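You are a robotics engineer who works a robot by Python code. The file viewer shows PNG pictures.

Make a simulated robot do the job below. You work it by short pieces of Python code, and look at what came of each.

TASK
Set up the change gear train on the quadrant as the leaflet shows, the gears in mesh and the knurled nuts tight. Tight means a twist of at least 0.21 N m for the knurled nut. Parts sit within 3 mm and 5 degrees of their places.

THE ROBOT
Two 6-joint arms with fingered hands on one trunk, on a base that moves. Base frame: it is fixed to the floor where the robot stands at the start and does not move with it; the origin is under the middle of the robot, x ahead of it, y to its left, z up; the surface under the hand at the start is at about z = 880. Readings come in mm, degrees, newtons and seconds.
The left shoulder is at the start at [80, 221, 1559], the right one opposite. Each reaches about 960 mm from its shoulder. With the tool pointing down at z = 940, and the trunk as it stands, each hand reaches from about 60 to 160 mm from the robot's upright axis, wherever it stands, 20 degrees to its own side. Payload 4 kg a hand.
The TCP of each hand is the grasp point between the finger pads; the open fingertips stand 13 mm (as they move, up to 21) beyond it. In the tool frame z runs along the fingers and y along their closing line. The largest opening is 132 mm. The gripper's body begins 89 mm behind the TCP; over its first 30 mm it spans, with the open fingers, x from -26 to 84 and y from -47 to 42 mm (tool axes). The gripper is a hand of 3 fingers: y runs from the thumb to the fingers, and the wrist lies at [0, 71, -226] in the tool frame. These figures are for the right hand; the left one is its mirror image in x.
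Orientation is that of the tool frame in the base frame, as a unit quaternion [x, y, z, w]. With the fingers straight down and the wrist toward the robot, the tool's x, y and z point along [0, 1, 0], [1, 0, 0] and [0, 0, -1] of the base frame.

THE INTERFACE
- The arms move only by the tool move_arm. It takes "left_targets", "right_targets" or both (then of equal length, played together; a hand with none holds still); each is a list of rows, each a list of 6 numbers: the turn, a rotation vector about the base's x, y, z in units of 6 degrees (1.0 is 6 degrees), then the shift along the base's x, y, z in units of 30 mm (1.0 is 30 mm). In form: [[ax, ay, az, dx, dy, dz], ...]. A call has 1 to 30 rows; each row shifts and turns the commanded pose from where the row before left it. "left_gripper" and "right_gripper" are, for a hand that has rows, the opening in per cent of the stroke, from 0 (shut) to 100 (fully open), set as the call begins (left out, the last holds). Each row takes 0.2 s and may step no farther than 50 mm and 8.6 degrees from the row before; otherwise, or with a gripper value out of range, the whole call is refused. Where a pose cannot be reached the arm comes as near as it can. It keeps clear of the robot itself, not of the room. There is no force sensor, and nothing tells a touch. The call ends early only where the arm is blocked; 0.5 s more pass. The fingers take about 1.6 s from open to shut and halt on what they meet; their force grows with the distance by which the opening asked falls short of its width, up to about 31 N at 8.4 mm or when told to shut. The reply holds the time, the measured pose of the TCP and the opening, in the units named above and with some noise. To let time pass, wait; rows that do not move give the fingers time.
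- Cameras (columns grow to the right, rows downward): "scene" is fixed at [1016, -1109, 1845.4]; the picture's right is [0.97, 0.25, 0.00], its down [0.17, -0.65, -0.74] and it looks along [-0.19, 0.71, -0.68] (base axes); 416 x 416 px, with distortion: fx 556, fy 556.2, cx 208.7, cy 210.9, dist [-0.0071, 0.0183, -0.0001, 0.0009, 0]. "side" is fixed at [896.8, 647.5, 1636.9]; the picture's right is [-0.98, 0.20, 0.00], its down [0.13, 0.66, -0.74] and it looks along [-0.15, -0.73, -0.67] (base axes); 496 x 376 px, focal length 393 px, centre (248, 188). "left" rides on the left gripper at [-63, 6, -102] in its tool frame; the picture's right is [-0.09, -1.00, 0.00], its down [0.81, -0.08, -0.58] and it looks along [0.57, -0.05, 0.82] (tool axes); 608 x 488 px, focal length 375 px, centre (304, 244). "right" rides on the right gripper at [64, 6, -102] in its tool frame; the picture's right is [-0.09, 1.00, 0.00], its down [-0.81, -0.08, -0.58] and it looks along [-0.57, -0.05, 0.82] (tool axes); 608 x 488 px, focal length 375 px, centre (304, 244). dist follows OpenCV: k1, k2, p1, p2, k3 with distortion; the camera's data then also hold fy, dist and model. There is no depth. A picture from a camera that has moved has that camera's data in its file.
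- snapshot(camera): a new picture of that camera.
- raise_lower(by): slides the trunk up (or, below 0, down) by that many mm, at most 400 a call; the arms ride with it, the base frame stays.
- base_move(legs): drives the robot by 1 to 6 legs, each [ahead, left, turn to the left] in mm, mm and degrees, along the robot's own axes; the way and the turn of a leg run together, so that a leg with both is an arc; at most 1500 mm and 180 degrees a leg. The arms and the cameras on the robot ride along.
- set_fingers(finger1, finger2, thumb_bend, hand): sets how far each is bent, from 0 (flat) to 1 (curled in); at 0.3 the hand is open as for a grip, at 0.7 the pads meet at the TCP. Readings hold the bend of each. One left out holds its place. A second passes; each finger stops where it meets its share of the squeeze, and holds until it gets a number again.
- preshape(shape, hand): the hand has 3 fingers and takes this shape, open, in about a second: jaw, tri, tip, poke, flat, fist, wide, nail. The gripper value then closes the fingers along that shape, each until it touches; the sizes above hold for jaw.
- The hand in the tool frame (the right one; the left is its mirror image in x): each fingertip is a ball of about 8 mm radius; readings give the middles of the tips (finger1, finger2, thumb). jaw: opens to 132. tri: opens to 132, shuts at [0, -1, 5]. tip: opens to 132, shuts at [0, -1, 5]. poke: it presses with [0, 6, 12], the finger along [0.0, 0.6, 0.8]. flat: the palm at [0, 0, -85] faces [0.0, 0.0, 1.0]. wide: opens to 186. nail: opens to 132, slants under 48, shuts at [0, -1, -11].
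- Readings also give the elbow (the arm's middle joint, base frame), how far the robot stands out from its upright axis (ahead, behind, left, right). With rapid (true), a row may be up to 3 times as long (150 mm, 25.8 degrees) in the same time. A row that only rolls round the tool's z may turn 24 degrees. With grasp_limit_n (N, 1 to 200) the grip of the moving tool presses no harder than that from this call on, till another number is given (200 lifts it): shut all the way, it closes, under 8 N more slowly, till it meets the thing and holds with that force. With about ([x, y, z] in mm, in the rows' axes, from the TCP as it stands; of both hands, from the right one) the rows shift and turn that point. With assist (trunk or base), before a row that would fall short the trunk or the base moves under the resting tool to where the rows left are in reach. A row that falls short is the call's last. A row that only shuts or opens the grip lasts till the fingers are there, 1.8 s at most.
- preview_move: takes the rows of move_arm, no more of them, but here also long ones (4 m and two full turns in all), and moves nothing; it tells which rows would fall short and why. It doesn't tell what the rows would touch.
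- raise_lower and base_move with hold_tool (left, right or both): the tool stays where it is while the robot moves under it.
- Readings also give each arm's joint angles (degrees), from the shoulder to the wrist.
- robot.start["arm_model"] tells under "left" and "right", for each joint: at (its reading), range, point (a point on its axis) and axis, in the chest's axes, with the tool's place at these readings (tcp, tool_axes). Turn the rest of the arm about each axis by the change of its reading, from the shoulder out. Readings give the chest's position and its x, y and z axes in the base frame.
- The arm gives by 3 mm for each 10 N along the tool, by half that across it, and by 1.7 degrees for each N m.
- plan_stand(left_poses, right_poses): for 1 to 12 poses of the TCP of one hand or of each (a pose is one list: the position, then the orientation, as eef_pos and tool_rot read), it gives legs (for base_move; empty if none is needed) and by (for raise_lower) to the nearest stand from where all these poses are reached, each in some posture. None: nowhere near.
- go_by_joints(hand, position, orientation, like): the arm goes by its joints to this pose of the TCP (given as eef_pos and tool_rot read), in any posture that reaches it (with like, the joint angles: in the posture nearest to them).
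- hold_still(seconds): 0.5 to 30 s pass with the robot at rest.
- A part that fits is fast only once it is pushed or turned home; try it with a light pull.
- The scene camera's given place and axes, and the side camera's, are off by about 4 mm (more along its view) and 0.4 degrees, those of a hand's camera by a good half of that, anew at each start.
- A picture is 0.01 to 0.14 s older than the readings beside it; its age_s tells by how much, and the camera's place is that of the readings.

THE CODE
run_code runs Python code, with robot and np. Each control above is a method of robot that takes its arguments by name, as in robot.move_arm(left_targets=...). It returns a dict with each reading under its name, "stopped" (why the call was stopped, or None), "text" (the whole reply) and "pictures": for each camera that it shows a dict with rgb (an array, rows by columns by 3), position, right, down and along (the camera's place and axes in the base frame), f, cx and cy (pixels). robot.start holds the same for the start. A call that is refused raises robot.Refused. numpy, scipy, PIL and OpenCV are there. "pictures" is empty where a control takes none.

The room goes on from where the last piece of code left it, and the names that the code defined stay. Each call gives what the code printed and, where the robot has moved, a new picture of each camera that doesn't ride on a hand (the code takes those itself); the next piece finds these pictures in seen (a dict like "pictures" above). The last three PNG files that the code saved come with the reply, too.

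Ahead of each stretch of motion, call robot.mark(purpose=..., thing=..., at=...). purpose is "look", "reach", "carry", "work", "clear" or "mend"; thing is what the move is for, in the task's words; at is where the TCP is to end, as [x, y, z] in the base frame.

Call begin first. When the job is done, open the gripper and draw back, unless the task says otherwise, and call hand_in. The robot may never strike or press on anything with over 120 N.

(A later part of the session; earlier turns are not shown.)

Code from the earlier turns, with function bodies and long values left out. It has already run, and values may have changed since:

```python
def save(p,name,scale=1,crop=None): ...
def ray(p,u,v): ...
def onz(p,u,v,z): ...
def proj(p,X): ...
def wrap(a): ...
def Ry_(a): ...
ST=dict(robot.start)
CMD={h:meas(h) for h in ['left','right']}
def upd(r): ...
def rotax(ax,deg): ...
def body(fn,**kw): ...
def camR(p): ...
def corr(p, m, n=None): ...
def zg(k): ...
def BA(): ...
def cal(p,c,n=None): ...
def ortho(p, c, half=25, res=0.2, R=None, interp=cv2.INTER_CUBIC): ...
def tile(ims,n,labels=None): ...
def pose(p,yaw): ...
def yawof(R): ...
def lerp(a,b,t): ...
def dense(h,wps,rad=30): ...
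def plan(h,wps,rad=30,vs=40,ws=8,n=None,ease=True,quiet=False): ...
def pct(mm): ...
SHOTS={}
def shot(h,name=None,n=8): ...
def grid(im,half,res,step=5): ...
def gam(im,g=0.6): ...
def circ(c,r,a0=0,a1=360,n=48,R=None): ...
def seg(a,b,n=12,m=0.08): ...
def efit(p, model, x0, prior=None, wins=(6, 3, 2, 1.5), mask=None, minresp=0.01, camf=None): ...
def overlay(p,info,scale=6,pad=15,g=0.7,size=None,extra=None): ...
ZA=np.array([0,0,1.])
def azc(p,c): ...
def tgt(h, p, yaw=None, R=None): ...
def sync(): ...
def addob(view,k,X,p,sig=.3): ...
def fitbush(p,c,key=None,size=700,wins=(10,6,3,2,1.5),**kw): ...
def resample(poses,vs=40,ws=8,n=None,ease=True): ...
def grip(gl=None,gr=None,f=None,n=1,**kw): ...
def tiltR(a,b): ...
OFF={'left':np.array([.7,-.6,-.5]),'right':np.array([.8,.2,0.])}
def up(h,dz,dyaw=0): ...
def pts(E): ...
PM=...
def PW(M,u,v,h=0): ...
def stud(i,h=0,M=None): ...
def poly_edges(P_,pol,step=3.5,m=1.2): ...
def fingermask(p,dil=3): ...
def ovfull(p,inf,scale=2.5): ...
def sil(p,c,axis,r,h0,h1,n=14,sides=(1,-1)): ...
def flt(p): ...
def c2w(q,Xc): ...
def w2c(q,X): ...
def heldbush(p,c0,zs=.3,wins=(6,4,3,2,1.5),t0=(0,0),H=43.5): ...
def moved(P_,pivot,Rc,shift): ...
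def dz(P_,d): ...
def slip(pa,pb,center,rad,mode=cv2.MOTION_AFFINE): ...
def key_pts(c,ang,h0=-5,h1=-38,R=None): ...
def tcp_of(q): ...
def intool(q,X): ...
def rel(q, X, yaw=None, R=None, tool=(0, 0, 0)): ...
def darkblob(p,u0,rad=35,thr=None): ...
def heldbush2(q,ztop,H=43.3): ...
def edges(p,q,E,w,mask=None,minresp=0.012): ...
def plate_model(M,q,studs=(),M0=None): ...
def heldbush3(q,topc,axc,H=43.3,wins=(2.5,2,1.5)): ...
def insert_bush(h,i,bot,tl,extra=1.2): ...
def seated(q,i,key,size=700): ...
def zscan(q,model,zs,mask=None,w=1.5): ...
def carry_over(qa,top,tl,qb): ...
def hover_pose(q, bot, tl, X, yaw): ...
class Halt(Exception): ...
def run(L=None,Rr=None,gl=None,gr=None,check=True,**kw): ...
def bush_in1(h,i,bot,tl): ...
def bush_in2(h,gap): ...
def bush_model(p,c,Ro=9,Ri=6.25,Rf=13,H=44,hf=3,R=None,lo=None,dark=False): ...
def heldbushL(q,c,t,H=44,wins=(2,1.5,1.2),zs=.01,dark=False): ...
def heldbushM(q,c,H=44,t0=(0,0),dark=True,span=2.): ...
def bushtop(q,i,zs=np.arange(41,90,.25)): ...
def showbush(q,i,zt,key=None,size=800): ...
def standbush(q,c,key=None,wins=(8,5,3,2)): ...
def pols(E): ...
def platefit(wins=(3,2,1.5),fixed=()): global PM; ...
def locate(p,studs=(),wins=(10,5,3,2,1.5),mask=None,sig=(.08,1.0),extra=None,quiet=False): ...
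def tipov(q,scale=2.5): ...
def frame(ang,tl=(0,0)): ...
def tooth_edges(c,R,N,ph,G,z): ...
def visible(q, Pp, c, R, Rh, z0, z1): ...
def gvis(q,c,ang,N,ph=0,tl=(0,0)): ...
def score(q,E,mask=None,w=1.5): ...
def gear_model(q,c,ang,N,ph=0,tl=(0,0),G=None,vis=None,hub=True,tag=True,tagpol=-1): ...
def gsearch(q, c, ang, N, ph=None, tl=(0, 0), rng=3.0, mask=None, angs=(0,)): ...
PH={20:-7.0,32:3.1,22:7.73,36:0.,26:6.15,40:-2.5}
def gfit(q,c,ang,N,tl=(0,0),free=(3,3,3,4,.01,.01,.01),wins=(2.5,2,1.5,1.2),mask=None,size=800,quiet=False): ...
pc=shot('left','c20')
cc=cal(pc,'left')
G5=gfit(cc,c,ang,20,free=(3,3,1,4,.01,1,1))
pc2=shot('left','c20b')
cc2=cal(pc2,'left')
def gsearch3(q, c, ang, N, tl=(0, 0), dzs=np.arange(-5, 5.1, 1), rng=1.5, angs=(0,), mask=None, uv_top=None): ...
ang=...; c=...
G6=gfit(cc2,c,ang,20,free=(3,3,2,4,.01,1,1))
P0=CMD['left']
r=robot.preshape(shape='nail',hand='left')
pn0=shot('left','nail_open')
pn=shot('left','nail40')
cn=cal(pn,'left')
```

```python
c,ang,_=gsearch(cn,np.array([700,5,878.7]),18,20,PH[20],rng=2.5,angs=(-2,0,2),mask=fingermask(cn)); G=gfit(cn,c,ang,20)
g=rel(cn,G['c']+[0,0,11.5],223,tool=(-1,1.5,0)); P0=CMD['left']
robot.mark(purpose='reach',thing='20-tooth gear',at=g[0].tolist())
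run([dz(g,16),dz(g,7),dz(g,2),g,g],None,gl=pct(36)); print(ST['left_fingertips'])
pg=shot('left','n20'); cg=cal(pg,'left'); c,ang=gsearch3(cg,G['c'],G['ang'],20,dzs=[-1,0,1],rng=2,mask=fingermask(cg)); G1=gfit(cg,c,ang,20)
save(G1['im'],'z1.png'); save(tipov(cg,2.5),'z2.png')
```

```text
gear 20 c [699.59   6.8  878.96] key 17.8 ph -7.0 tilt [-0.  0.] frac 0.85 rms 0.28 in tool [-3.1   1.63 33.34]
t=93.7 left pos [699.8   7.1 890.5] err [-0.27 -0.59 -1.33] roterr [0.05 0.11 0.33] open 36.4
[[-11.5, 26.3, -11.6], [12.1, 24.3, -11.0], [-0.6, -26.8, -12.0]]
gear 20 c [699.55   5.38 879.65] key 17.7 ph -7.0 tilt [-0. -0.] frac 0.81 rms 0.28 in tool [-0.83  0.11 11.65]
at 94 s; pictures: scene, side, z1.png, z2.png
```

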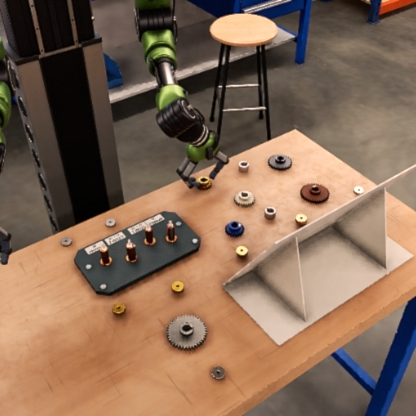

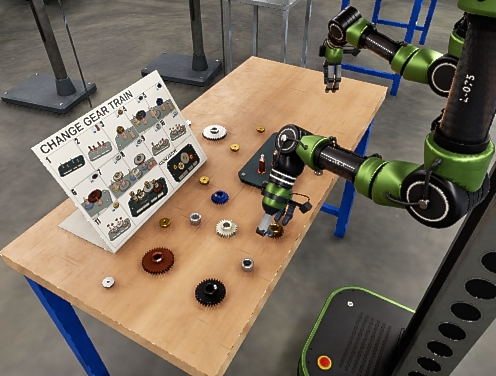

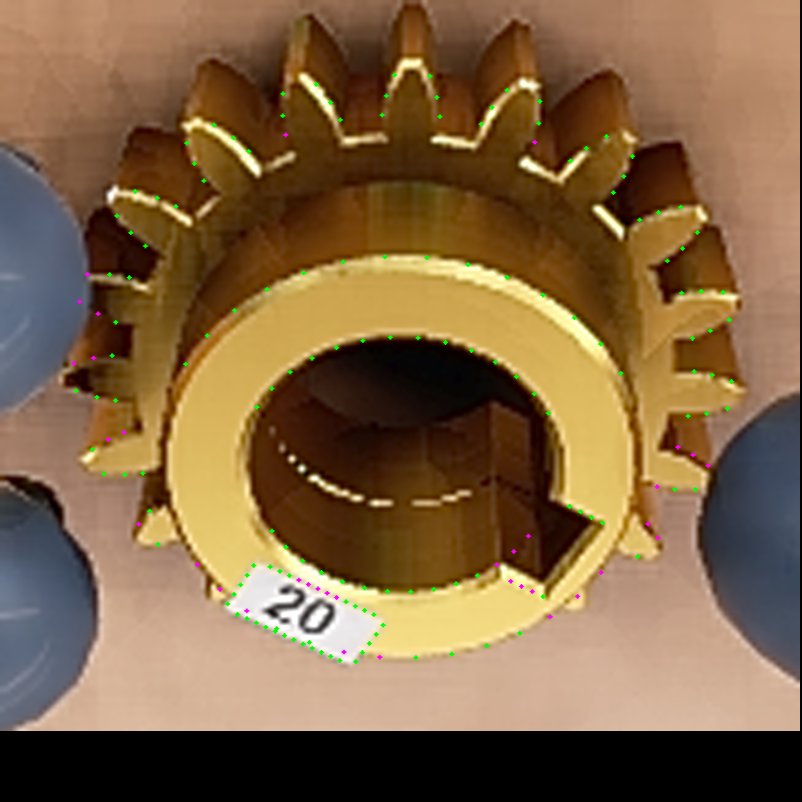

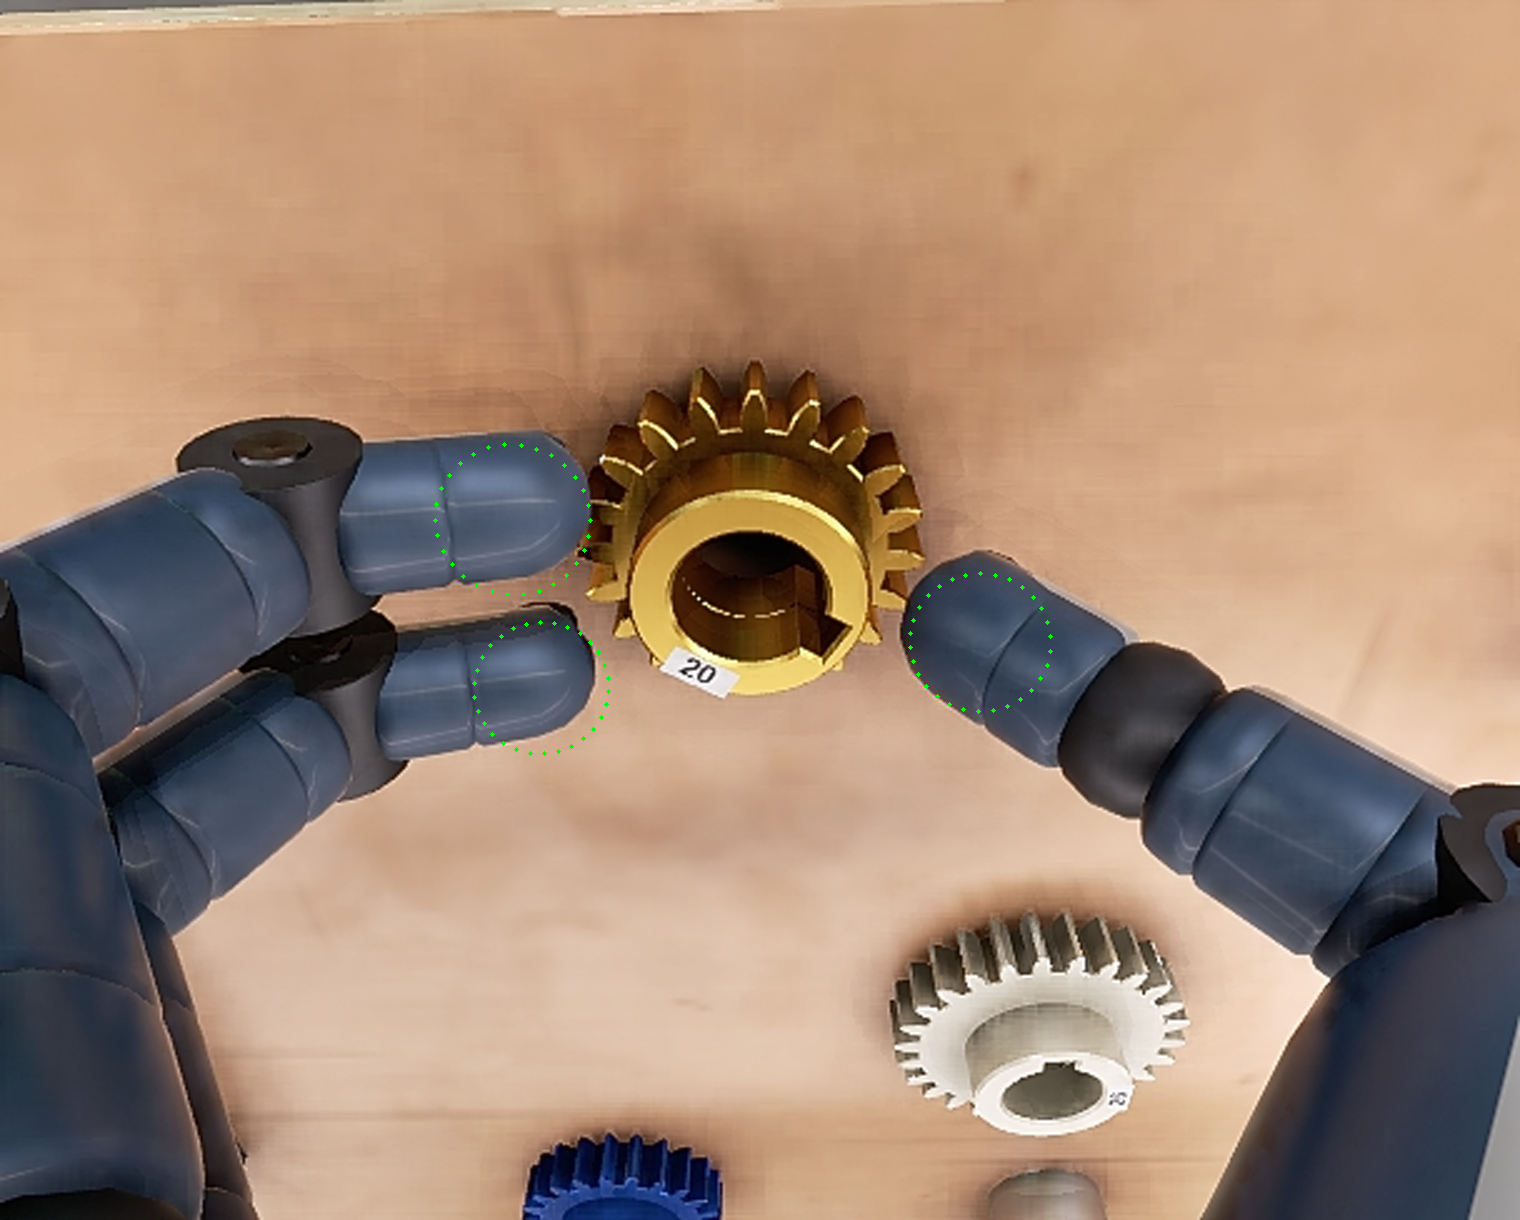

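```python
def bp_tool(q,u,v,xt):
    o,d=ray(q,u,v); R=q['cmd'][1]; o=R.T@(o-tcp_of(q)); d=R.T@d; return o+d*(xt-o[0])/d[0]
print('nail corner f2',[bp_tool(cg,575/2.5-.5,608/2.5-.5,x) for x in (6,7,8)],'f1',[bp_tool(cg,563/2.5-.5,437/2.5-.5,x) for x in (-18,-17,-16)])
print('knuckle f1',bp_tool(cg,271/2.5-.5,449/2.5-.5,-23))
P0=CMD['left']; P1=(P0[0]+P0[1]@[0,-.5,2.6],P0[1])
run([lerp(P0,P1,.5),P1,P1],None,gl=pct(32)); print(ST['left_fingertips'])
pg2=shot('left','n20b'); cg2=cal(pg2,'left'); c,ang=gsearch3(cg2,G1['c'],G1['ang'],20,dzs=[-1,0,1],rng=1.5,mask=fingermask(cg2)); G2=gfit(cg2,c,ang,20)
save(np.concatenate([gam(a['rgb'][140:330,150:460],.7) for a in (pg,pg2)],0),'z2.png',4)
```

```text
nail corner f2 [array([ 6.  , 21.6 , -2.41]), array([ 7.  , 21.84, -1.01]), array([ 8.  , 22.09,  0.38])] f1 [array([-18.  ,  22.26,  -3.9 ]), array([-17.  ,  22.65,  -1.8 ]), array([-16.  ,  23.04,   0.3 ])]
knuckle f1 [-23.    44.97 -22.21]
t=94.6 left pos [700.3   8.5 887.6] err [-0.14  0.47 -1.63] roterr [0.05 0.11 0.33] open 32.1
[[-12.6, 24.1, -10.2], [12.7, 24.5, -10.2], [0.1, -25.2, -12.0]]
gear 20 c [699.7    6.62 879.95] key 17.7 ph -7.0 tilt [-0. -0.] frac 0.76 rms 0.26 in tool [-0.37  0.88  8.75]
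at 95 s; pictures: scene, side, z2.png
```

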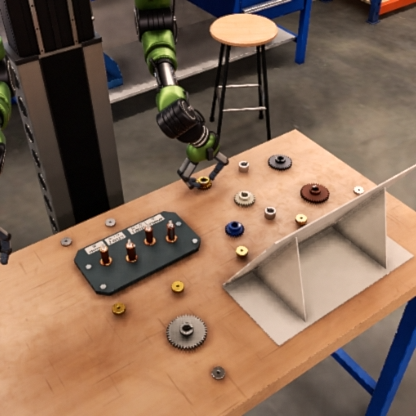

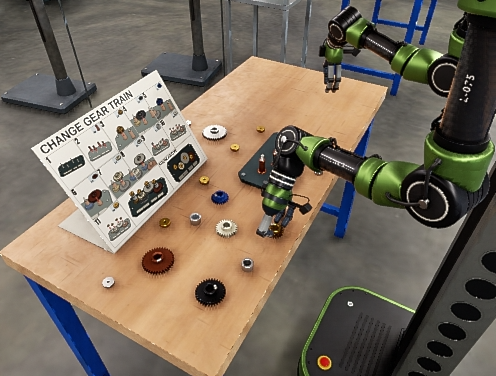

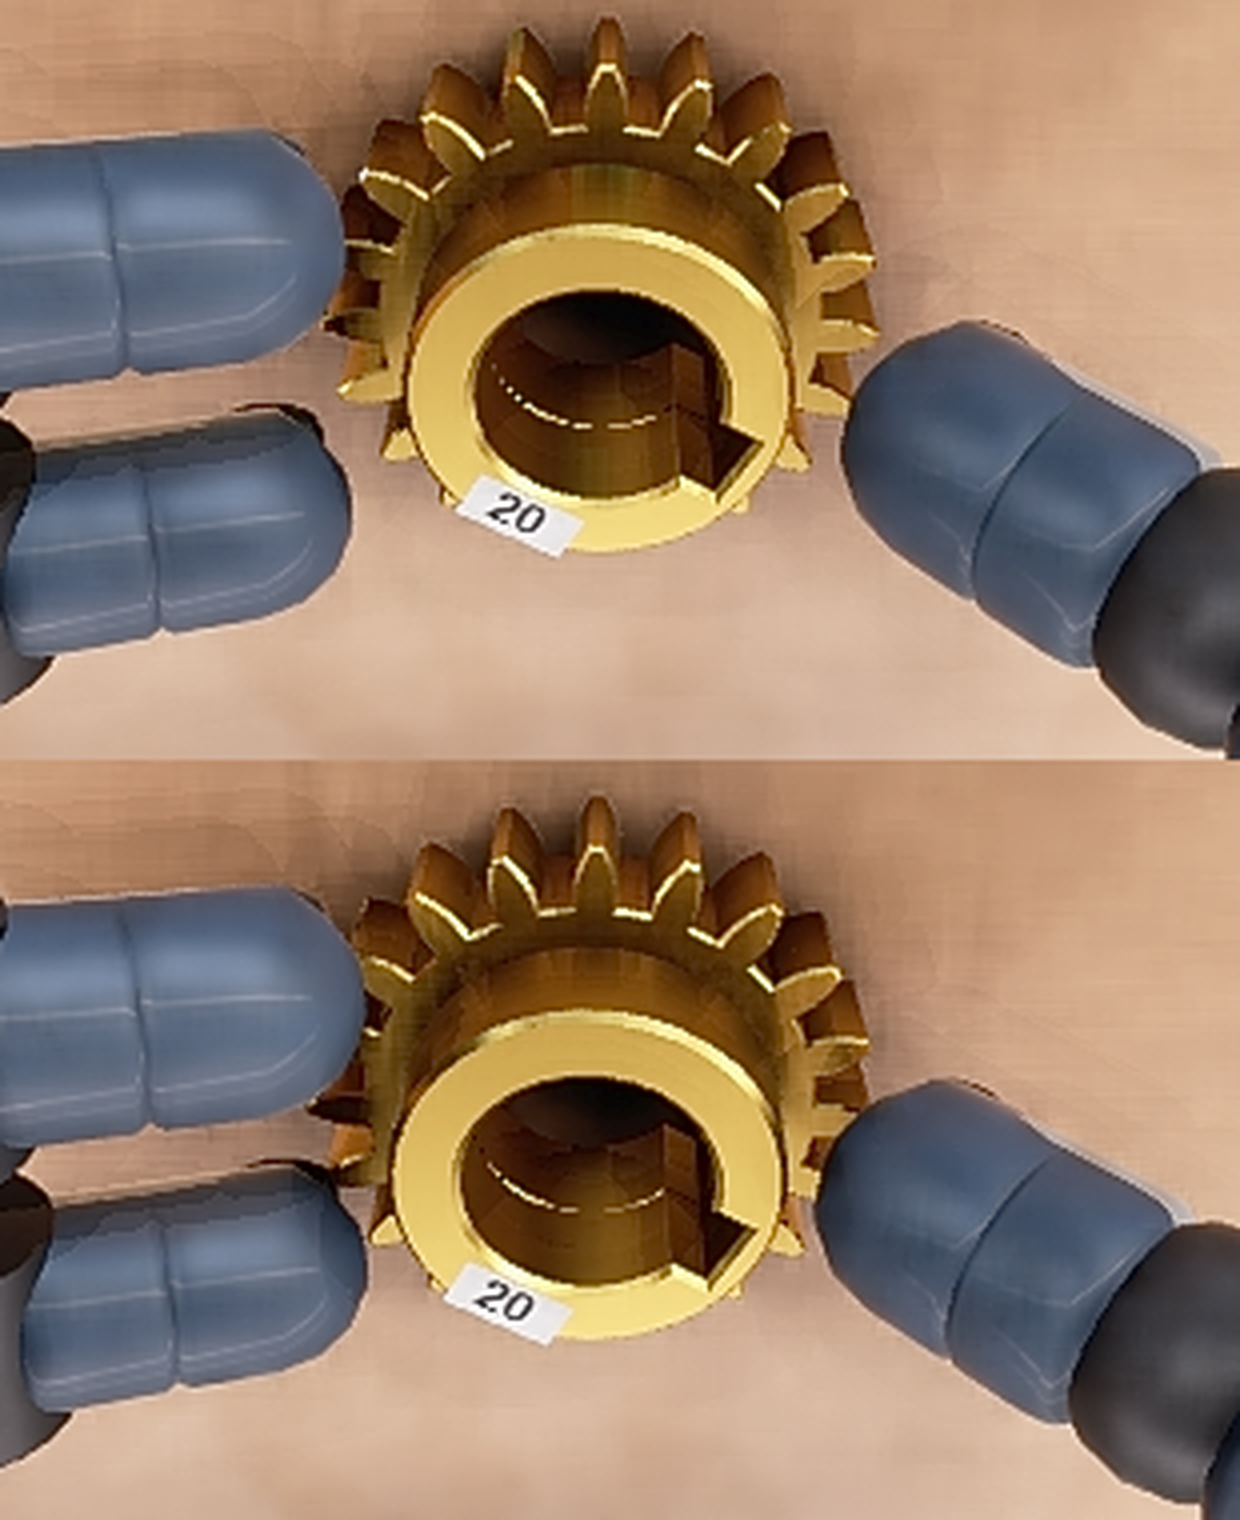

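```python
P1=dz(CMD['left'],-1.0); run([P1],None)
pg3=shot('left','n20c'); cg3=cal(pg3,'left'); G3=gfit(cg3,c2w(cg3,w2c(cg2,G2['c']))+[0,0,.7],G2['ang'],20,wins=(3,2,1.5,1.2))
grip(0,None,f=10)
pc=shot('left','c20'); cc=cal(pc,'left'); c,ang=gsearch3(cc,c2w(cc,w2c(cg3,G3['c'])),G3['ang'],20,dzs=[-1,0,1],rng=2,angs=(-3,0,3),mask=fingermask(cc)); G4=gfit(cc,c,ang,20,free=(3,3,2,4,.01,2,2))
save(G4['im'],'z1.png'); save(tipov(cc,2.5),'z2.png')
```

```text
t=95.1 left pos [700.5   8.4 887.1] err [ 0.06  0.37 -1.13] roterr [0.   0.   0.12] open 31.5
gear 20 c [700.01   5.19 878.72] key 17.8 ph -7.0 tilt [-0. -0.] frac 0.74 rms 0.24 in tool [-0.4   1.25  8.38]
t=96.2 left pos [701.5   8.7 886.7] err [ 1.06  0.67 -1.53] roterr [-0.06  0.15  0.23] open 26.5
left tips [[-11.6, 23.3, -9.5], [11.9, 17.9, -10.6], [0.2, -23.5, -12.1]] [0.65, 0.7, 0.48]
gear 20 c [700.57   5.69 878.77] key 17.0 ph -7.0 tilt [-0.4   0.21] frac 0.69 rms 0.23 in tool [-0.58  0.87  8.13]
at 96 s; pictures: scene, side, z1.png, z2.png
```

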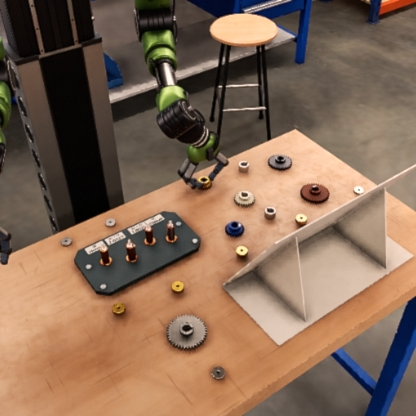

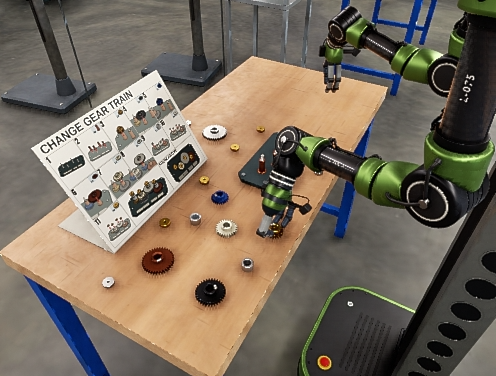

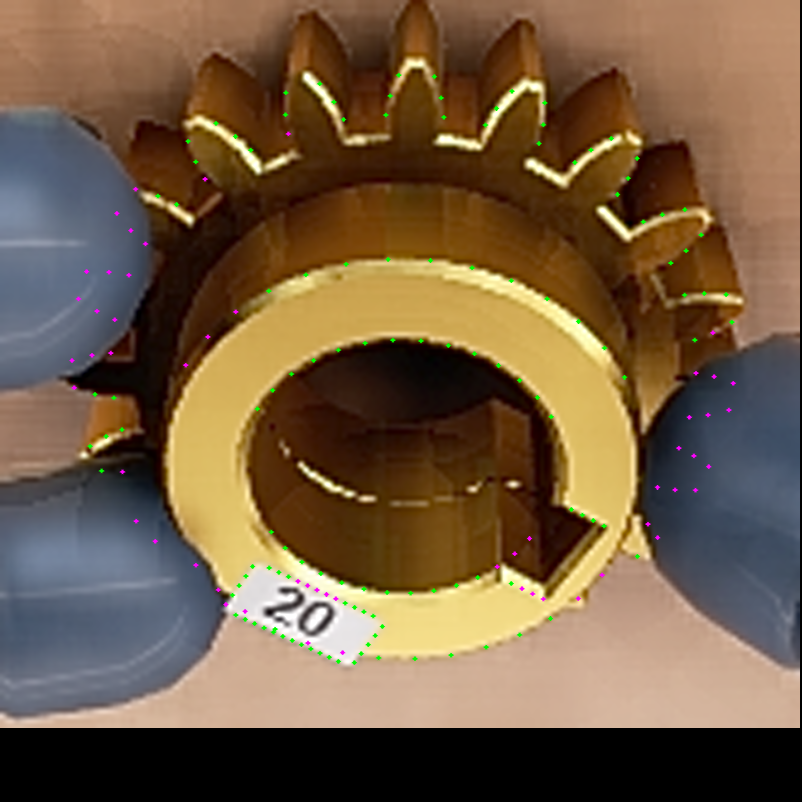

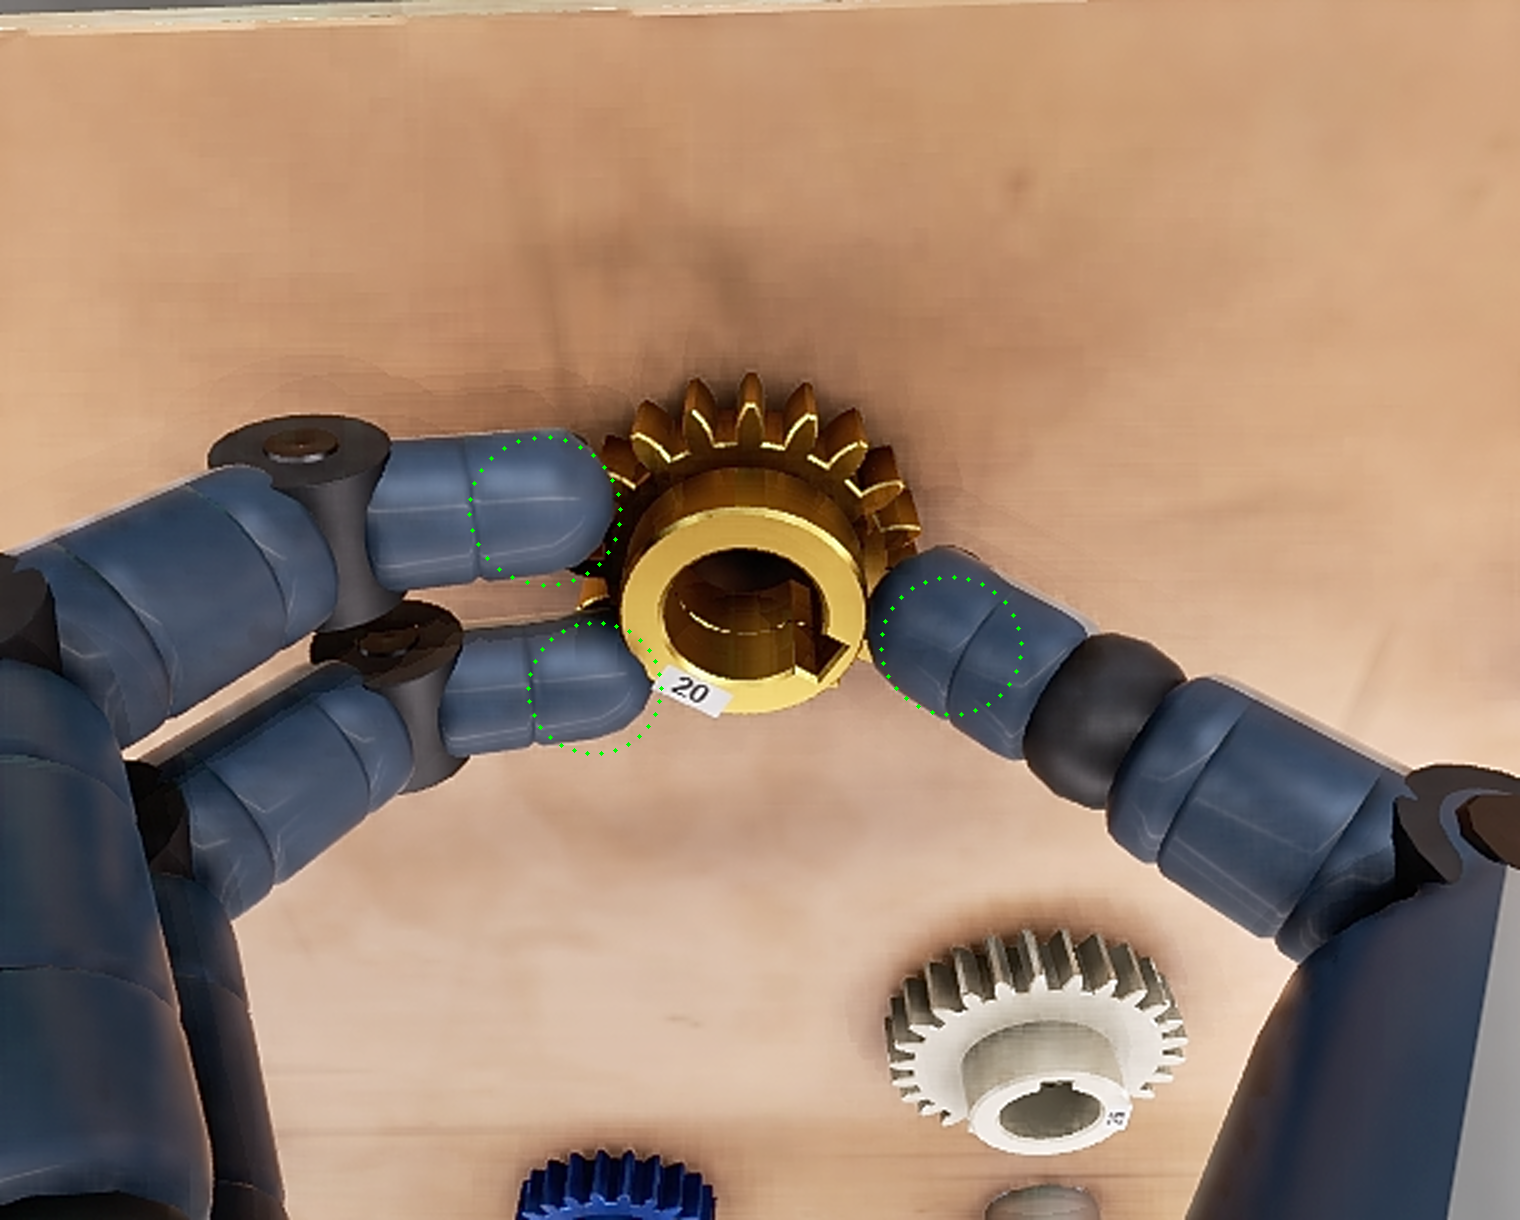

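```python
P0=CMD['left']; run([dz(P0,1.2),dz(P0,1.2),dz(P0,1.2)],None); print(ST['left_fingertips'])
pc1=shot('left','c20a'); cc1=cal(pc1,'left'); c,ang=gsearch3(cc1,c2w(cc1,w2c(cc,G4['c'])),G4['ang'],20,dzs=[-1,0,1],rng=1.5,angs=(-3,0,3),mask=fingermask(cc1)); G5=gfit(cc1,c,ang,20,free=(3,3,2,4,.01,2,2))
robot.mark(purpose='carry',thing='20-tooth gear onto the spindle',at=(stud(0,12)).tolist())
run([dz(P0,3),dz(P0,6),dz(P0,6),dz(P0,6)],None); print(ST['left_fingertips'])
pc2=shot('left','c20b'); cc2=cal(pc2,'left'); d=slip(pc1,pc2,proj(cc1,G5['c']+[0,0,20]),45); print(d)
c,ang=gsearch3(cc2,c2w(cc2,w2c(cc1,G5['c'])),G5['ang'],20,uv_top=proj(cc1,G5['c']+[0,0,20])+d[0],dzs=np.arange(-5,1.1,1),rng=.5,angs=(-2,0,2),mask=fingermask(cc2)); G6=gfit(cc2,c,ang,20,free=(3,3,2,4,.01,3,3))
save(tile([G5['im'],G6['im']],2),'z1.png')
```

```text
t=96.9 left pos [702.1   8.4 889.2] err [ 1.66  0.37 -0.23] roterr [0.05 0.11 0.23] open 26.0
[[-11.6, 23.3, -9.5], [11.9, 17.9, -10.6], [-0.3, -21.9, -11.8]]
gear 20 c [699.19   8.12 879.21] key 15.3 ph -7.0 tilt [-0.78 -0.25] frac 0.69 rms 0.26 in tool [-1.05  1.62  8.49]
t=97.8 left pos [700.2   8.  891.7] err [-0.24 -0.03 -2.53] roterr [-0.11  0.05  0.23] open 26.0
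[[-11.6, 23.3, -9.5], [11.9, 17.9, -10.6], [-0.3, -21.9, -11.8]]
(array([0.02, 0.  ]), 0.9999096989631653, 0.996)
gear 20 c [697.88   7.84 882.2 ] key 15.4 ph -7.0 tilt [-0.79 -0.42] frac 0.66 rms 0.26 in tool [-0.87  1.25  8.5 ]
at 98 s; pictures: scene, side, z1.png
```

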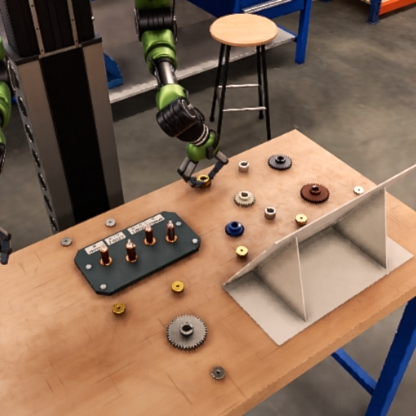

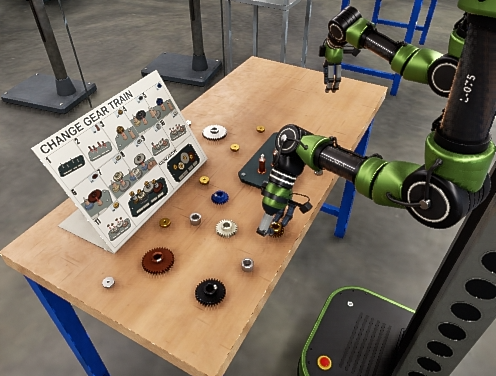

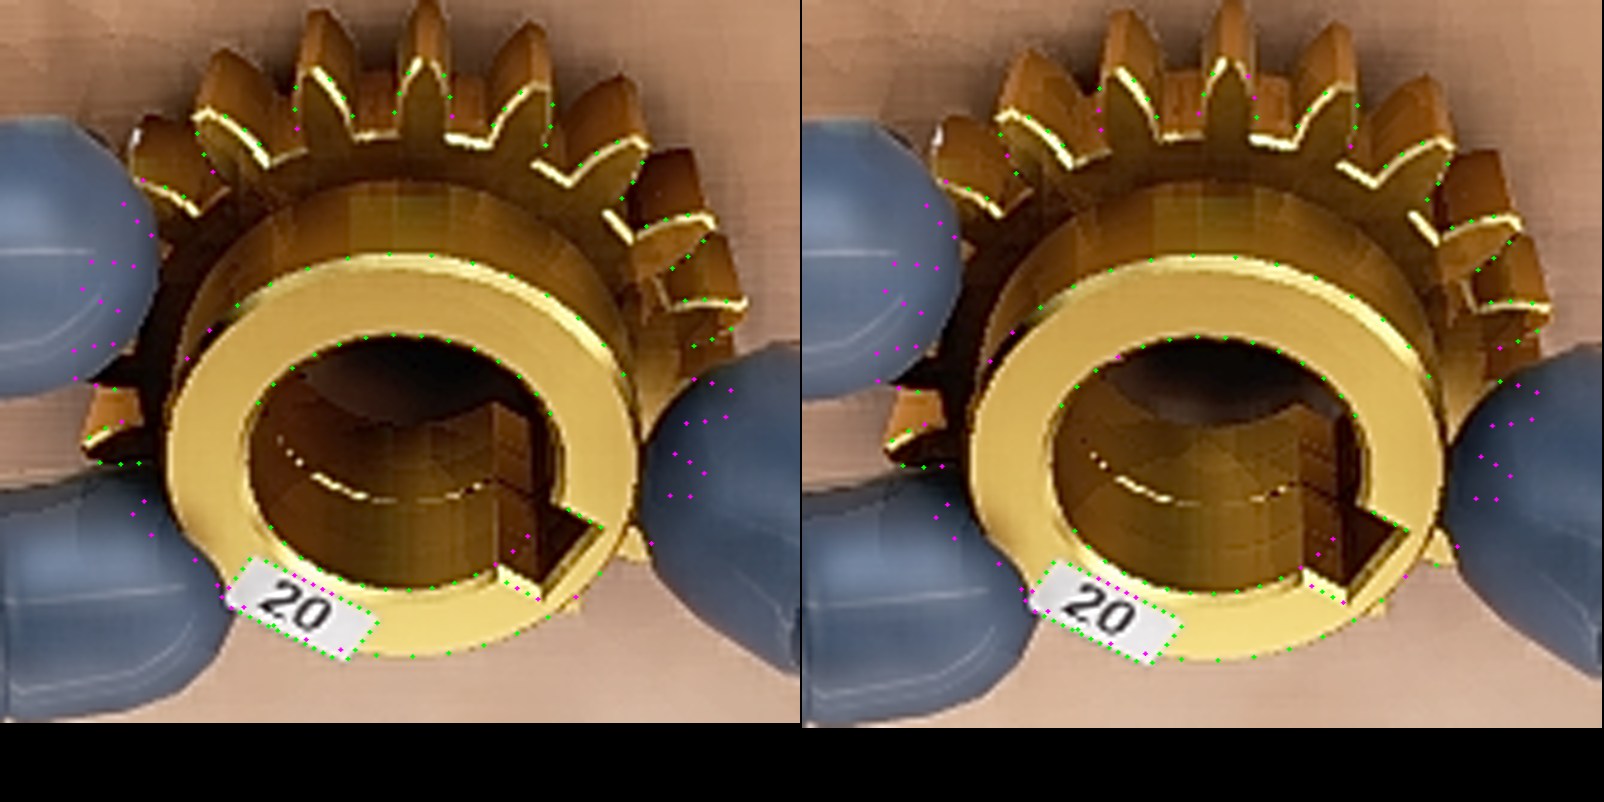

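```python
HT=43.6
def key_edges(q,c,ang,lo=-38,K=(11.55,2.45,-5.2,-2.2)):
    ro,hw,zs,zt=K; R=rotax(ZA,ang); f=lambda r,s,z:c+R@[r,s,z]; o=R.T@(q['position']-c); E=[]
    for s in (1,-1):
        if o[0]>ro or s*o[1]>hw: E.append(seg(f(ro,s*hw,lo),f(ro,s*hw,zs),12,.03)+(0,))
        E.append(seg(f(ro,s*hw,zs),f(ro,0,zt),3,.2)+(0,)); E.append(seg(f(9.2,s*hw,zs),f(ro,s*hw,zs),3,.2)+(0,))
    E.append(seg(f(9.3,0,zt),f(ro,0,zt),3,.15)+(0,))
    return E
def keyfit(q,i,a0,rng=10,size=450,lo=-38):
    c=stud(i,HT); m=fingermask(q,2); An=np.arange(a0-rng,a0+rng+.1,.5); s=[score(q,key_edges(q,c,a,lo),m,1.2) for a in An]; a=An[np.argmax(s)]
    x,inf=efit(q,lambda x:key_edges(q,c,x[0],lo),[a],wins=(1.2,1),mask=m); print('key',i,a,round(x[0],1),'score',round(max(s),1),round(np.median(s),1),'frac',round(inf['frac'],2))
    return x[0],overlay(q,inf,size=size,pad=14,g=.55)
QL={n:locate(SHOTS[n],quiet=True) for n in ['A_s1','A_in2','A_in3','A_rel','B_s2','B_in','B_rel','C_rel','D_rel']}
ims=[]
for n,i,a in [('A_s1',0,282),('A_in2',0,282),('A_rel',0,282),('C_rel',0,282),('A_rel',1,135),('B_rel',2,31),('D_rel',3,100),('A_s1',3,100),('A_rel',3,100)]:
    print(n,end=' '); ims.append(keyfit(QL[n],i,a,14)[1])
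save(tile(ims,4),'z1.png')
```

```text
A_s1 key 0 294.0 294.1 score 12.2 4.2 frac 0.56
A_in2 key 0 295.0 295.1 score 13.2 7.1 frac 0.56
A_rel key 0 288.0 288.1 score 12.0 4.8 frac 0.48
C_rel key 0 295.0 295.4 score 11.7 5.4 frac 0.67
A_rel key 1 123.5 123.4 score 11.7 2.9 frac 0.41
B_rel key 2 29.5 29.8 score 17.9 2.5 frac 0.69
D_rel key 3 109.5 110.5 score 11.2 3.9 frac 0.62
A_s1 key 3 93.5 95.1 score 21.8 13.2 frac 0.69
A_rel key 3 95.5 95.4 score 21.9 5.1 frac 0.74
at 98 s; pictures: z1.png
```

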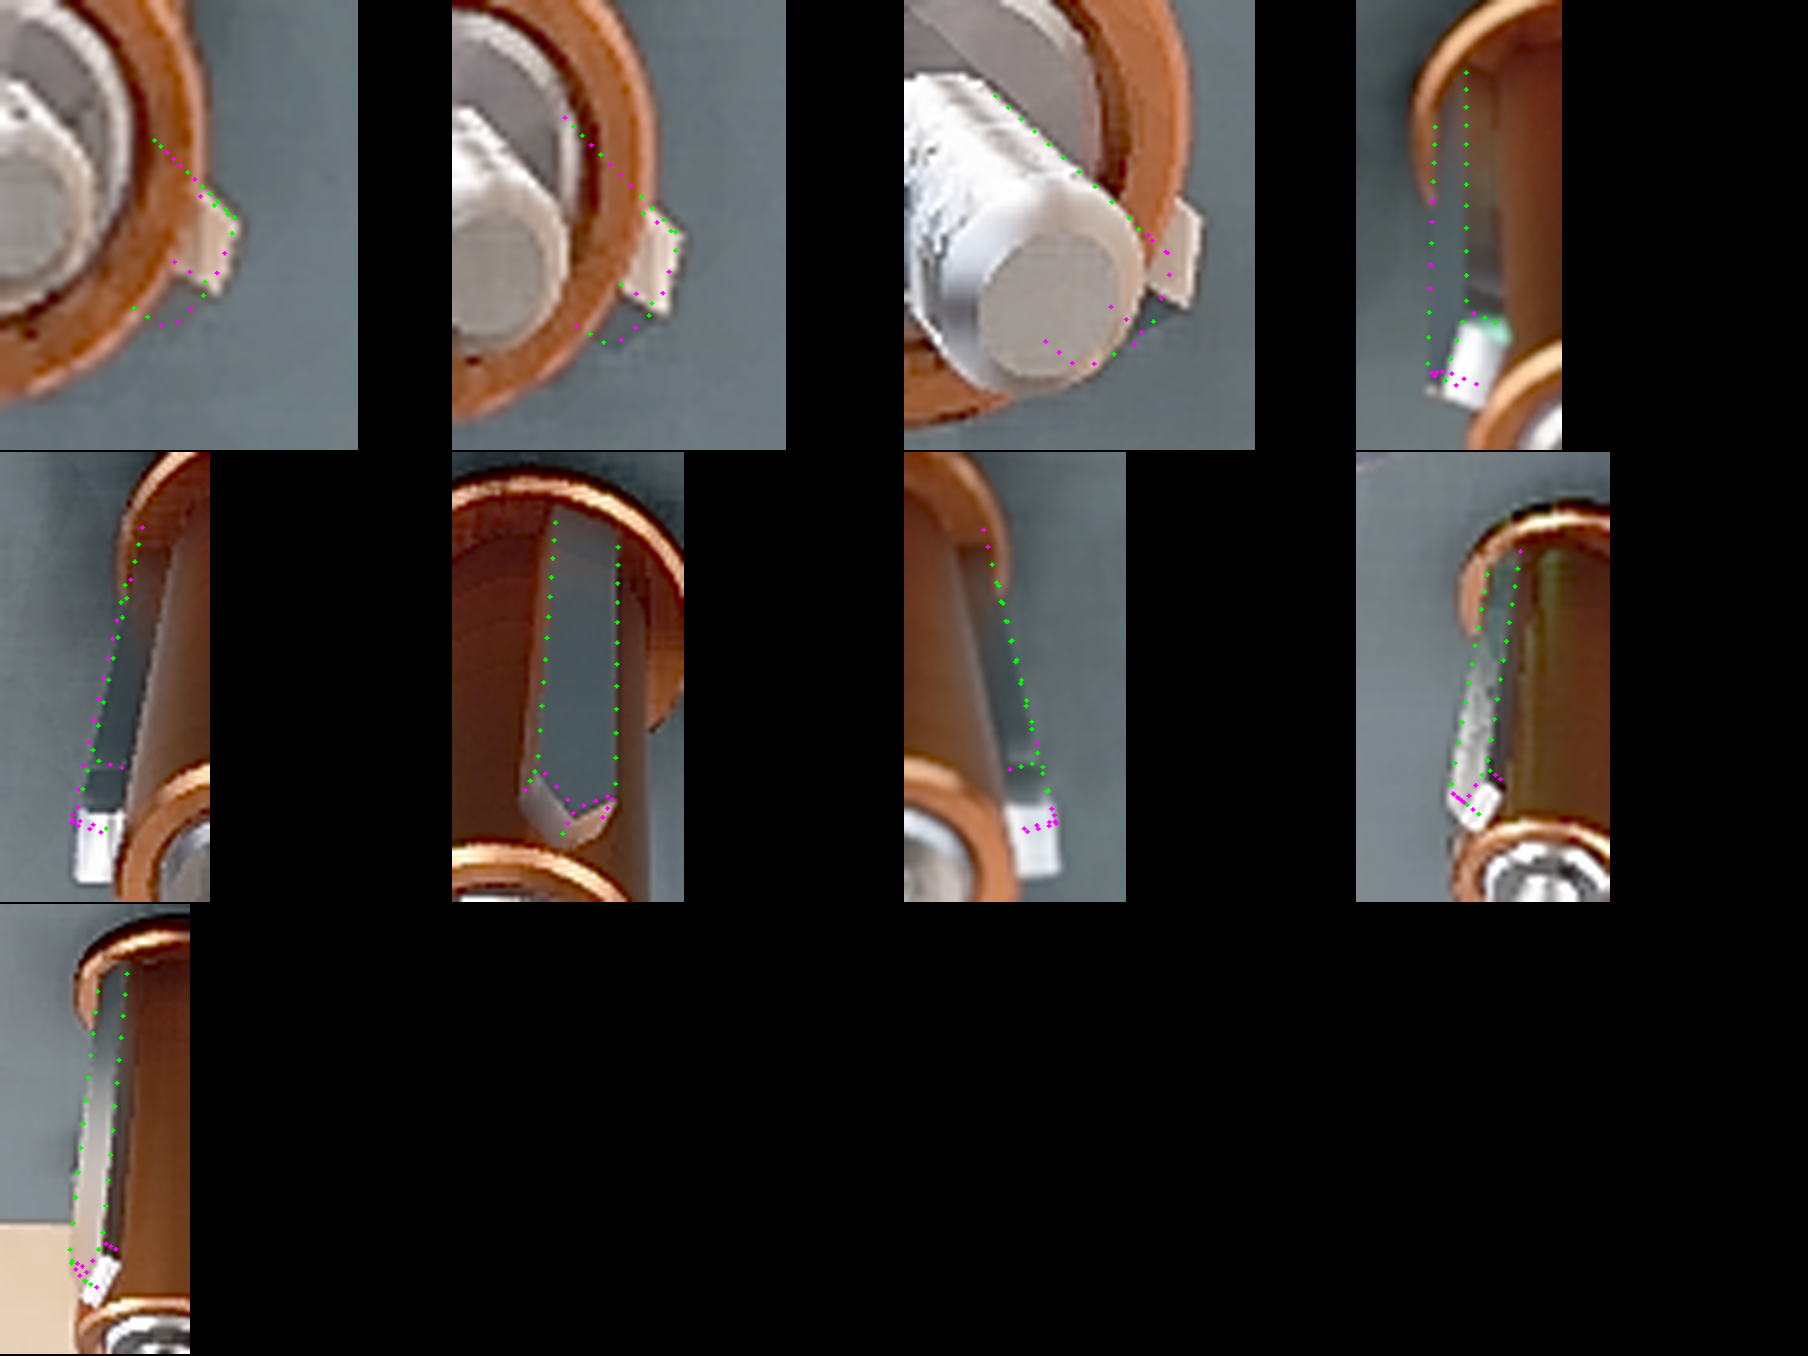

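```python
gB=cal(SHOTS['gB'],'left'); cBB,_=standbush(gB,np.array([1014.8,170,924.1])); 
x,inf=efit(gB,lambda x:key_edges(gB,cBB,x[0],K=x[1:]),[119,11.7,2.5,-4.7,-1.4],wins=(2,1.5,1.2),prior=np.array([3,.2,.3,1,1])); print(x,inf['frac']); i0=overlay(gB,inf,size=450,pad=14)
KK=(11.75,2.5,x[3],x[4])
key_edges.__defaults__=(-38,KK)
ims=[i0]
for n,i,a in [('A_s1',0,294),('A_in2',0,294),('A_rel',0,294),('C_rel',0,294),('A_rel',1,135),('B_rel',2,31),('D_rel',3,100),('A_s1',3,100),('A_rel',3,100)]:
    print(n,end=' '); ims.append(keyfit(QL[n],i,a,10,lo=-14 if (i==0 and n[0]=='A') else -38)[1])
save(tile(ims,4),'z1.png')
```

```text
standing [1014.82  170.05  924.18] 0.96 [ 0.16  2.49 -9.68]
[119.65  11.61   2.49  -4.1   -0.67] 0.8461538461538461
A_s1 key 0 293.5 293.7 score 20.7 6.2 frac 0.96
A_in2 key 0 295.0 295.0 score 17.7 6.5 frac 0.74
A_rel key 0 296.0 296.0 score 11.3 4.6 frac 0.48
C_rel key 0 294.0 294.8 score 13.5 5.9 frac 0.67
A_rel key 1 141.0 140.6 score 5.7 1.7 frac 0.15
B_rel key 2 30.0 30.3 score 25.7 2.5 frac 0.97
D_rel Traceback (most recent call last):
  File "code71", line 8, in <module>
    print(n,end=' '); ims.append(keyfit(QL[n],i,a,10,lo=-14 if (i==0 and n[0]=='A') else -38)[1])
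                                 ~~~~~~^^^^^^^^^^^^^^^^^^^^^^^^^^^^^^^^^^^^^^^^^^^^^^^^^^^^^^
  File "code70", line 12, in keyfit
    x,inf=efit(q,lambda x:key_edges(q,c,x[0],lo),[a],wins=(1.2,1),mask=m); print('key',i,a,round(x[0],1),'score',round(max(s),1),round(np.median(s),1),'frac',round(inf['frac'],2))
          ~~~~^^^^^^^^^^^^^^^^^^^^^^^^^^^^^^^^^^^^^^^^^^^^^^^^^^^^^^^^^^^
  File "code18", line 39, in efit
    sol=least_squares(f,x,loss='cauchy',f_scale=max(1,w/2)); x=sol.x
  File "code18", line 37, in f
    r=((geo(y)[0]-tgt)*nrm).sum(1)*wt/.4
        ~~~~~~~~~^~~~
ValueError: operands could not be broadcast together with shapes (27,2) (39,2)
at 98 s; pictures: none, as the robot has not moved
```

```python
def key_edges(q,c,ang,lo=-38,K=(11.65,2.5,-4.1,-.7),ref=None):
    ro,hw,zs,zt=K; R=rotax(ZA,ang); f=lambda r,s,z:c+R@[r,s,z]; o=rotax(ZA,ang if ref is None else ref).T@(q['position']-c); E=[]
    for s in (1,-1):
        if o[0]>ro or s*o[1]>hw: E.append(seg(f(ro,s*hw,lo),f(ro,s*hw,zs),12,.03)+(0,))
        E.append(seg(f(ro,s*hw,zs),f(ro,0,zt),3,.2)+(0,)); E.append(seg(f(9.2,s*hw,zs),f(ro,s*hw,zs),3,.2)+(0,))
    E.append(seg(f(9.3,0,zt),f(ro,0,zt),3,.15)+(0,))
    return E
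def keyfit(q,i,a0,rng=10,size=450,lo=-38):
    c=stud(i,HT); m=fingermask(q,2); An=np.arange(a0-rng,a0+rng+.1,.5); s=[score(q,key_edges(q,c,a,lo),m,1.2) for a in An]; a=An[np.argmax(s)]
    x,inf=efit(q,lambda x:key_edges(q,c,x[0],lo,ref=a),[a],wins=(1.2,1),mask=m); print('key',i,a,round(x[0],1),'score',round(max(s),1),round(np.median(s),1),'frac',round(inf['frac'],2))
    return x[0],overlay(q,inf,size=size,pad=14,g=.55)
KEY={0:294.3,1:137.,2:30.3,3:95.}
def gear_pose(G,X,key,exact=False):
    # command that brings the held gear's underside centre level to X with its keyway along key
    q=G['q']; h=q['hand']; T=tcp_of(q); R=q['cmd'][1]; b=R.T@(G['c']-T); Rn=rotax(ZA,wrap(key-G['ang']))@tiltR(*G['tl']).T@R
    return (np.asarray(X)-Rn@b-((T-q['cmd'][0]) if exact else OFF[h]),Rn)
def regear(G,q,free=(3,3,1,4,.01,1.5,1.5),wins=(2.5,2,1.5,1.2),search=False,**kw):
    qa=G['q']; M=camR(q)@camR(qa).T; R=M@frame(G['ang'],G['tl']); a=R[:,2]; tl=np.degrees([-a[1],a[0]]); R2=tiltR(*tl).T@R; ang=np.degrees(np.arctan2(R2[1,0],R2[0,0])); c=c2w(q,w2c(qa,G['c']))
    if search: c,ang=gsearch3(q,c,ang,G['N'],tl,dzs=np.arange(-2,2.1,1),rng=1.5,angs=(-3,0,3),mask=fingermask(q) if G['N']!=22 else None)
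    return gfit(q,c,ang,G['N'],tl,free=free,wins=wins,**kw)
OFF['left']=np.array([1.5,-.3,-.5])
hov=gear_pose(G6,stud(0,47.5),KEY[0]); print(hov[0],yawof(hov[1]))
top=dz(hov,28); P0=CMD['left']
s=plan('left',[(P0[0]+[0,0,62],lerp(P0,top,.12)[1]),(lerp(P0,top,.45)[0]*[1,1,0]+[0,0,top[0][2]+2],lerp(P0,top,.62)[1]),top,hov],rad=[25,30,7],vs=30)
print([(np.round(np.linalg.norm(p[:2]-hov[0][:2])),round(p[2]-8.5-PM['z'])) for p,R in s])
robot.mark(purpose='carry',thing='20-tooth gear onto the spindle',at=dz(hov,-44.5)[0].tolist())
run(s,None)
pl=shot('left','20_s0'); q=locate(pl); G=regear(G6,q); print('rel stud',G['c']-stud(0),'key err',wrap(G['ang']-KEY[0]))
save(G['im'],'z1.png'); save(ovfull(pl,q['inf'],2),'z2.png')
```

```text
[ 683.1  -222.17  951.09] 141.85192349644558
left rows 15 min margin 21.2 max joint step 6.6
[(np.float64(231.0), 5), (np.float64(231.0), 34), (np.float64(219.0), 54), (np.float64(201.0), 60), (np.float64(181.0), 65), (np.float64(162.0), 70), (np.float64(142.0), 74), (np.float64(119.0), 77), (np.float64(91.0), 77), (np.float64(63.0), 77), (np.float64(35.0), 77), (np.float64(6.0), 76), (np.float64(0.0), 61), (np.float64(0.0), 51), (np.float64(0.0), 48)]
t=101.5 left pos [ 684.7 -225.1  949.4] err [ 1.6  -2.93 -1.69] roterr [ 0.12 -0.11 -0.06] open 0.0
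locate [-0.08  0.06  0.01 -0.09  0.14  0.96] inliers 139 of 141 rms 0.2 sd [0.16 0.16 0.1 ] tcp-cmd [ 2.18 -3.38 -1.05]
gear 20 c [ 683.9  -224.22  941.18] key -67.1 ph -7.0 tilt [-0.05  2.89] frac 0.03 rms 0.28 in tool [-0.06  1.94  8.86]
rel stud [-0.36 -3.3  46.58] key err -1.390933230633948
at 101 s; pictures: scene, side, z1.png, z2.png
```

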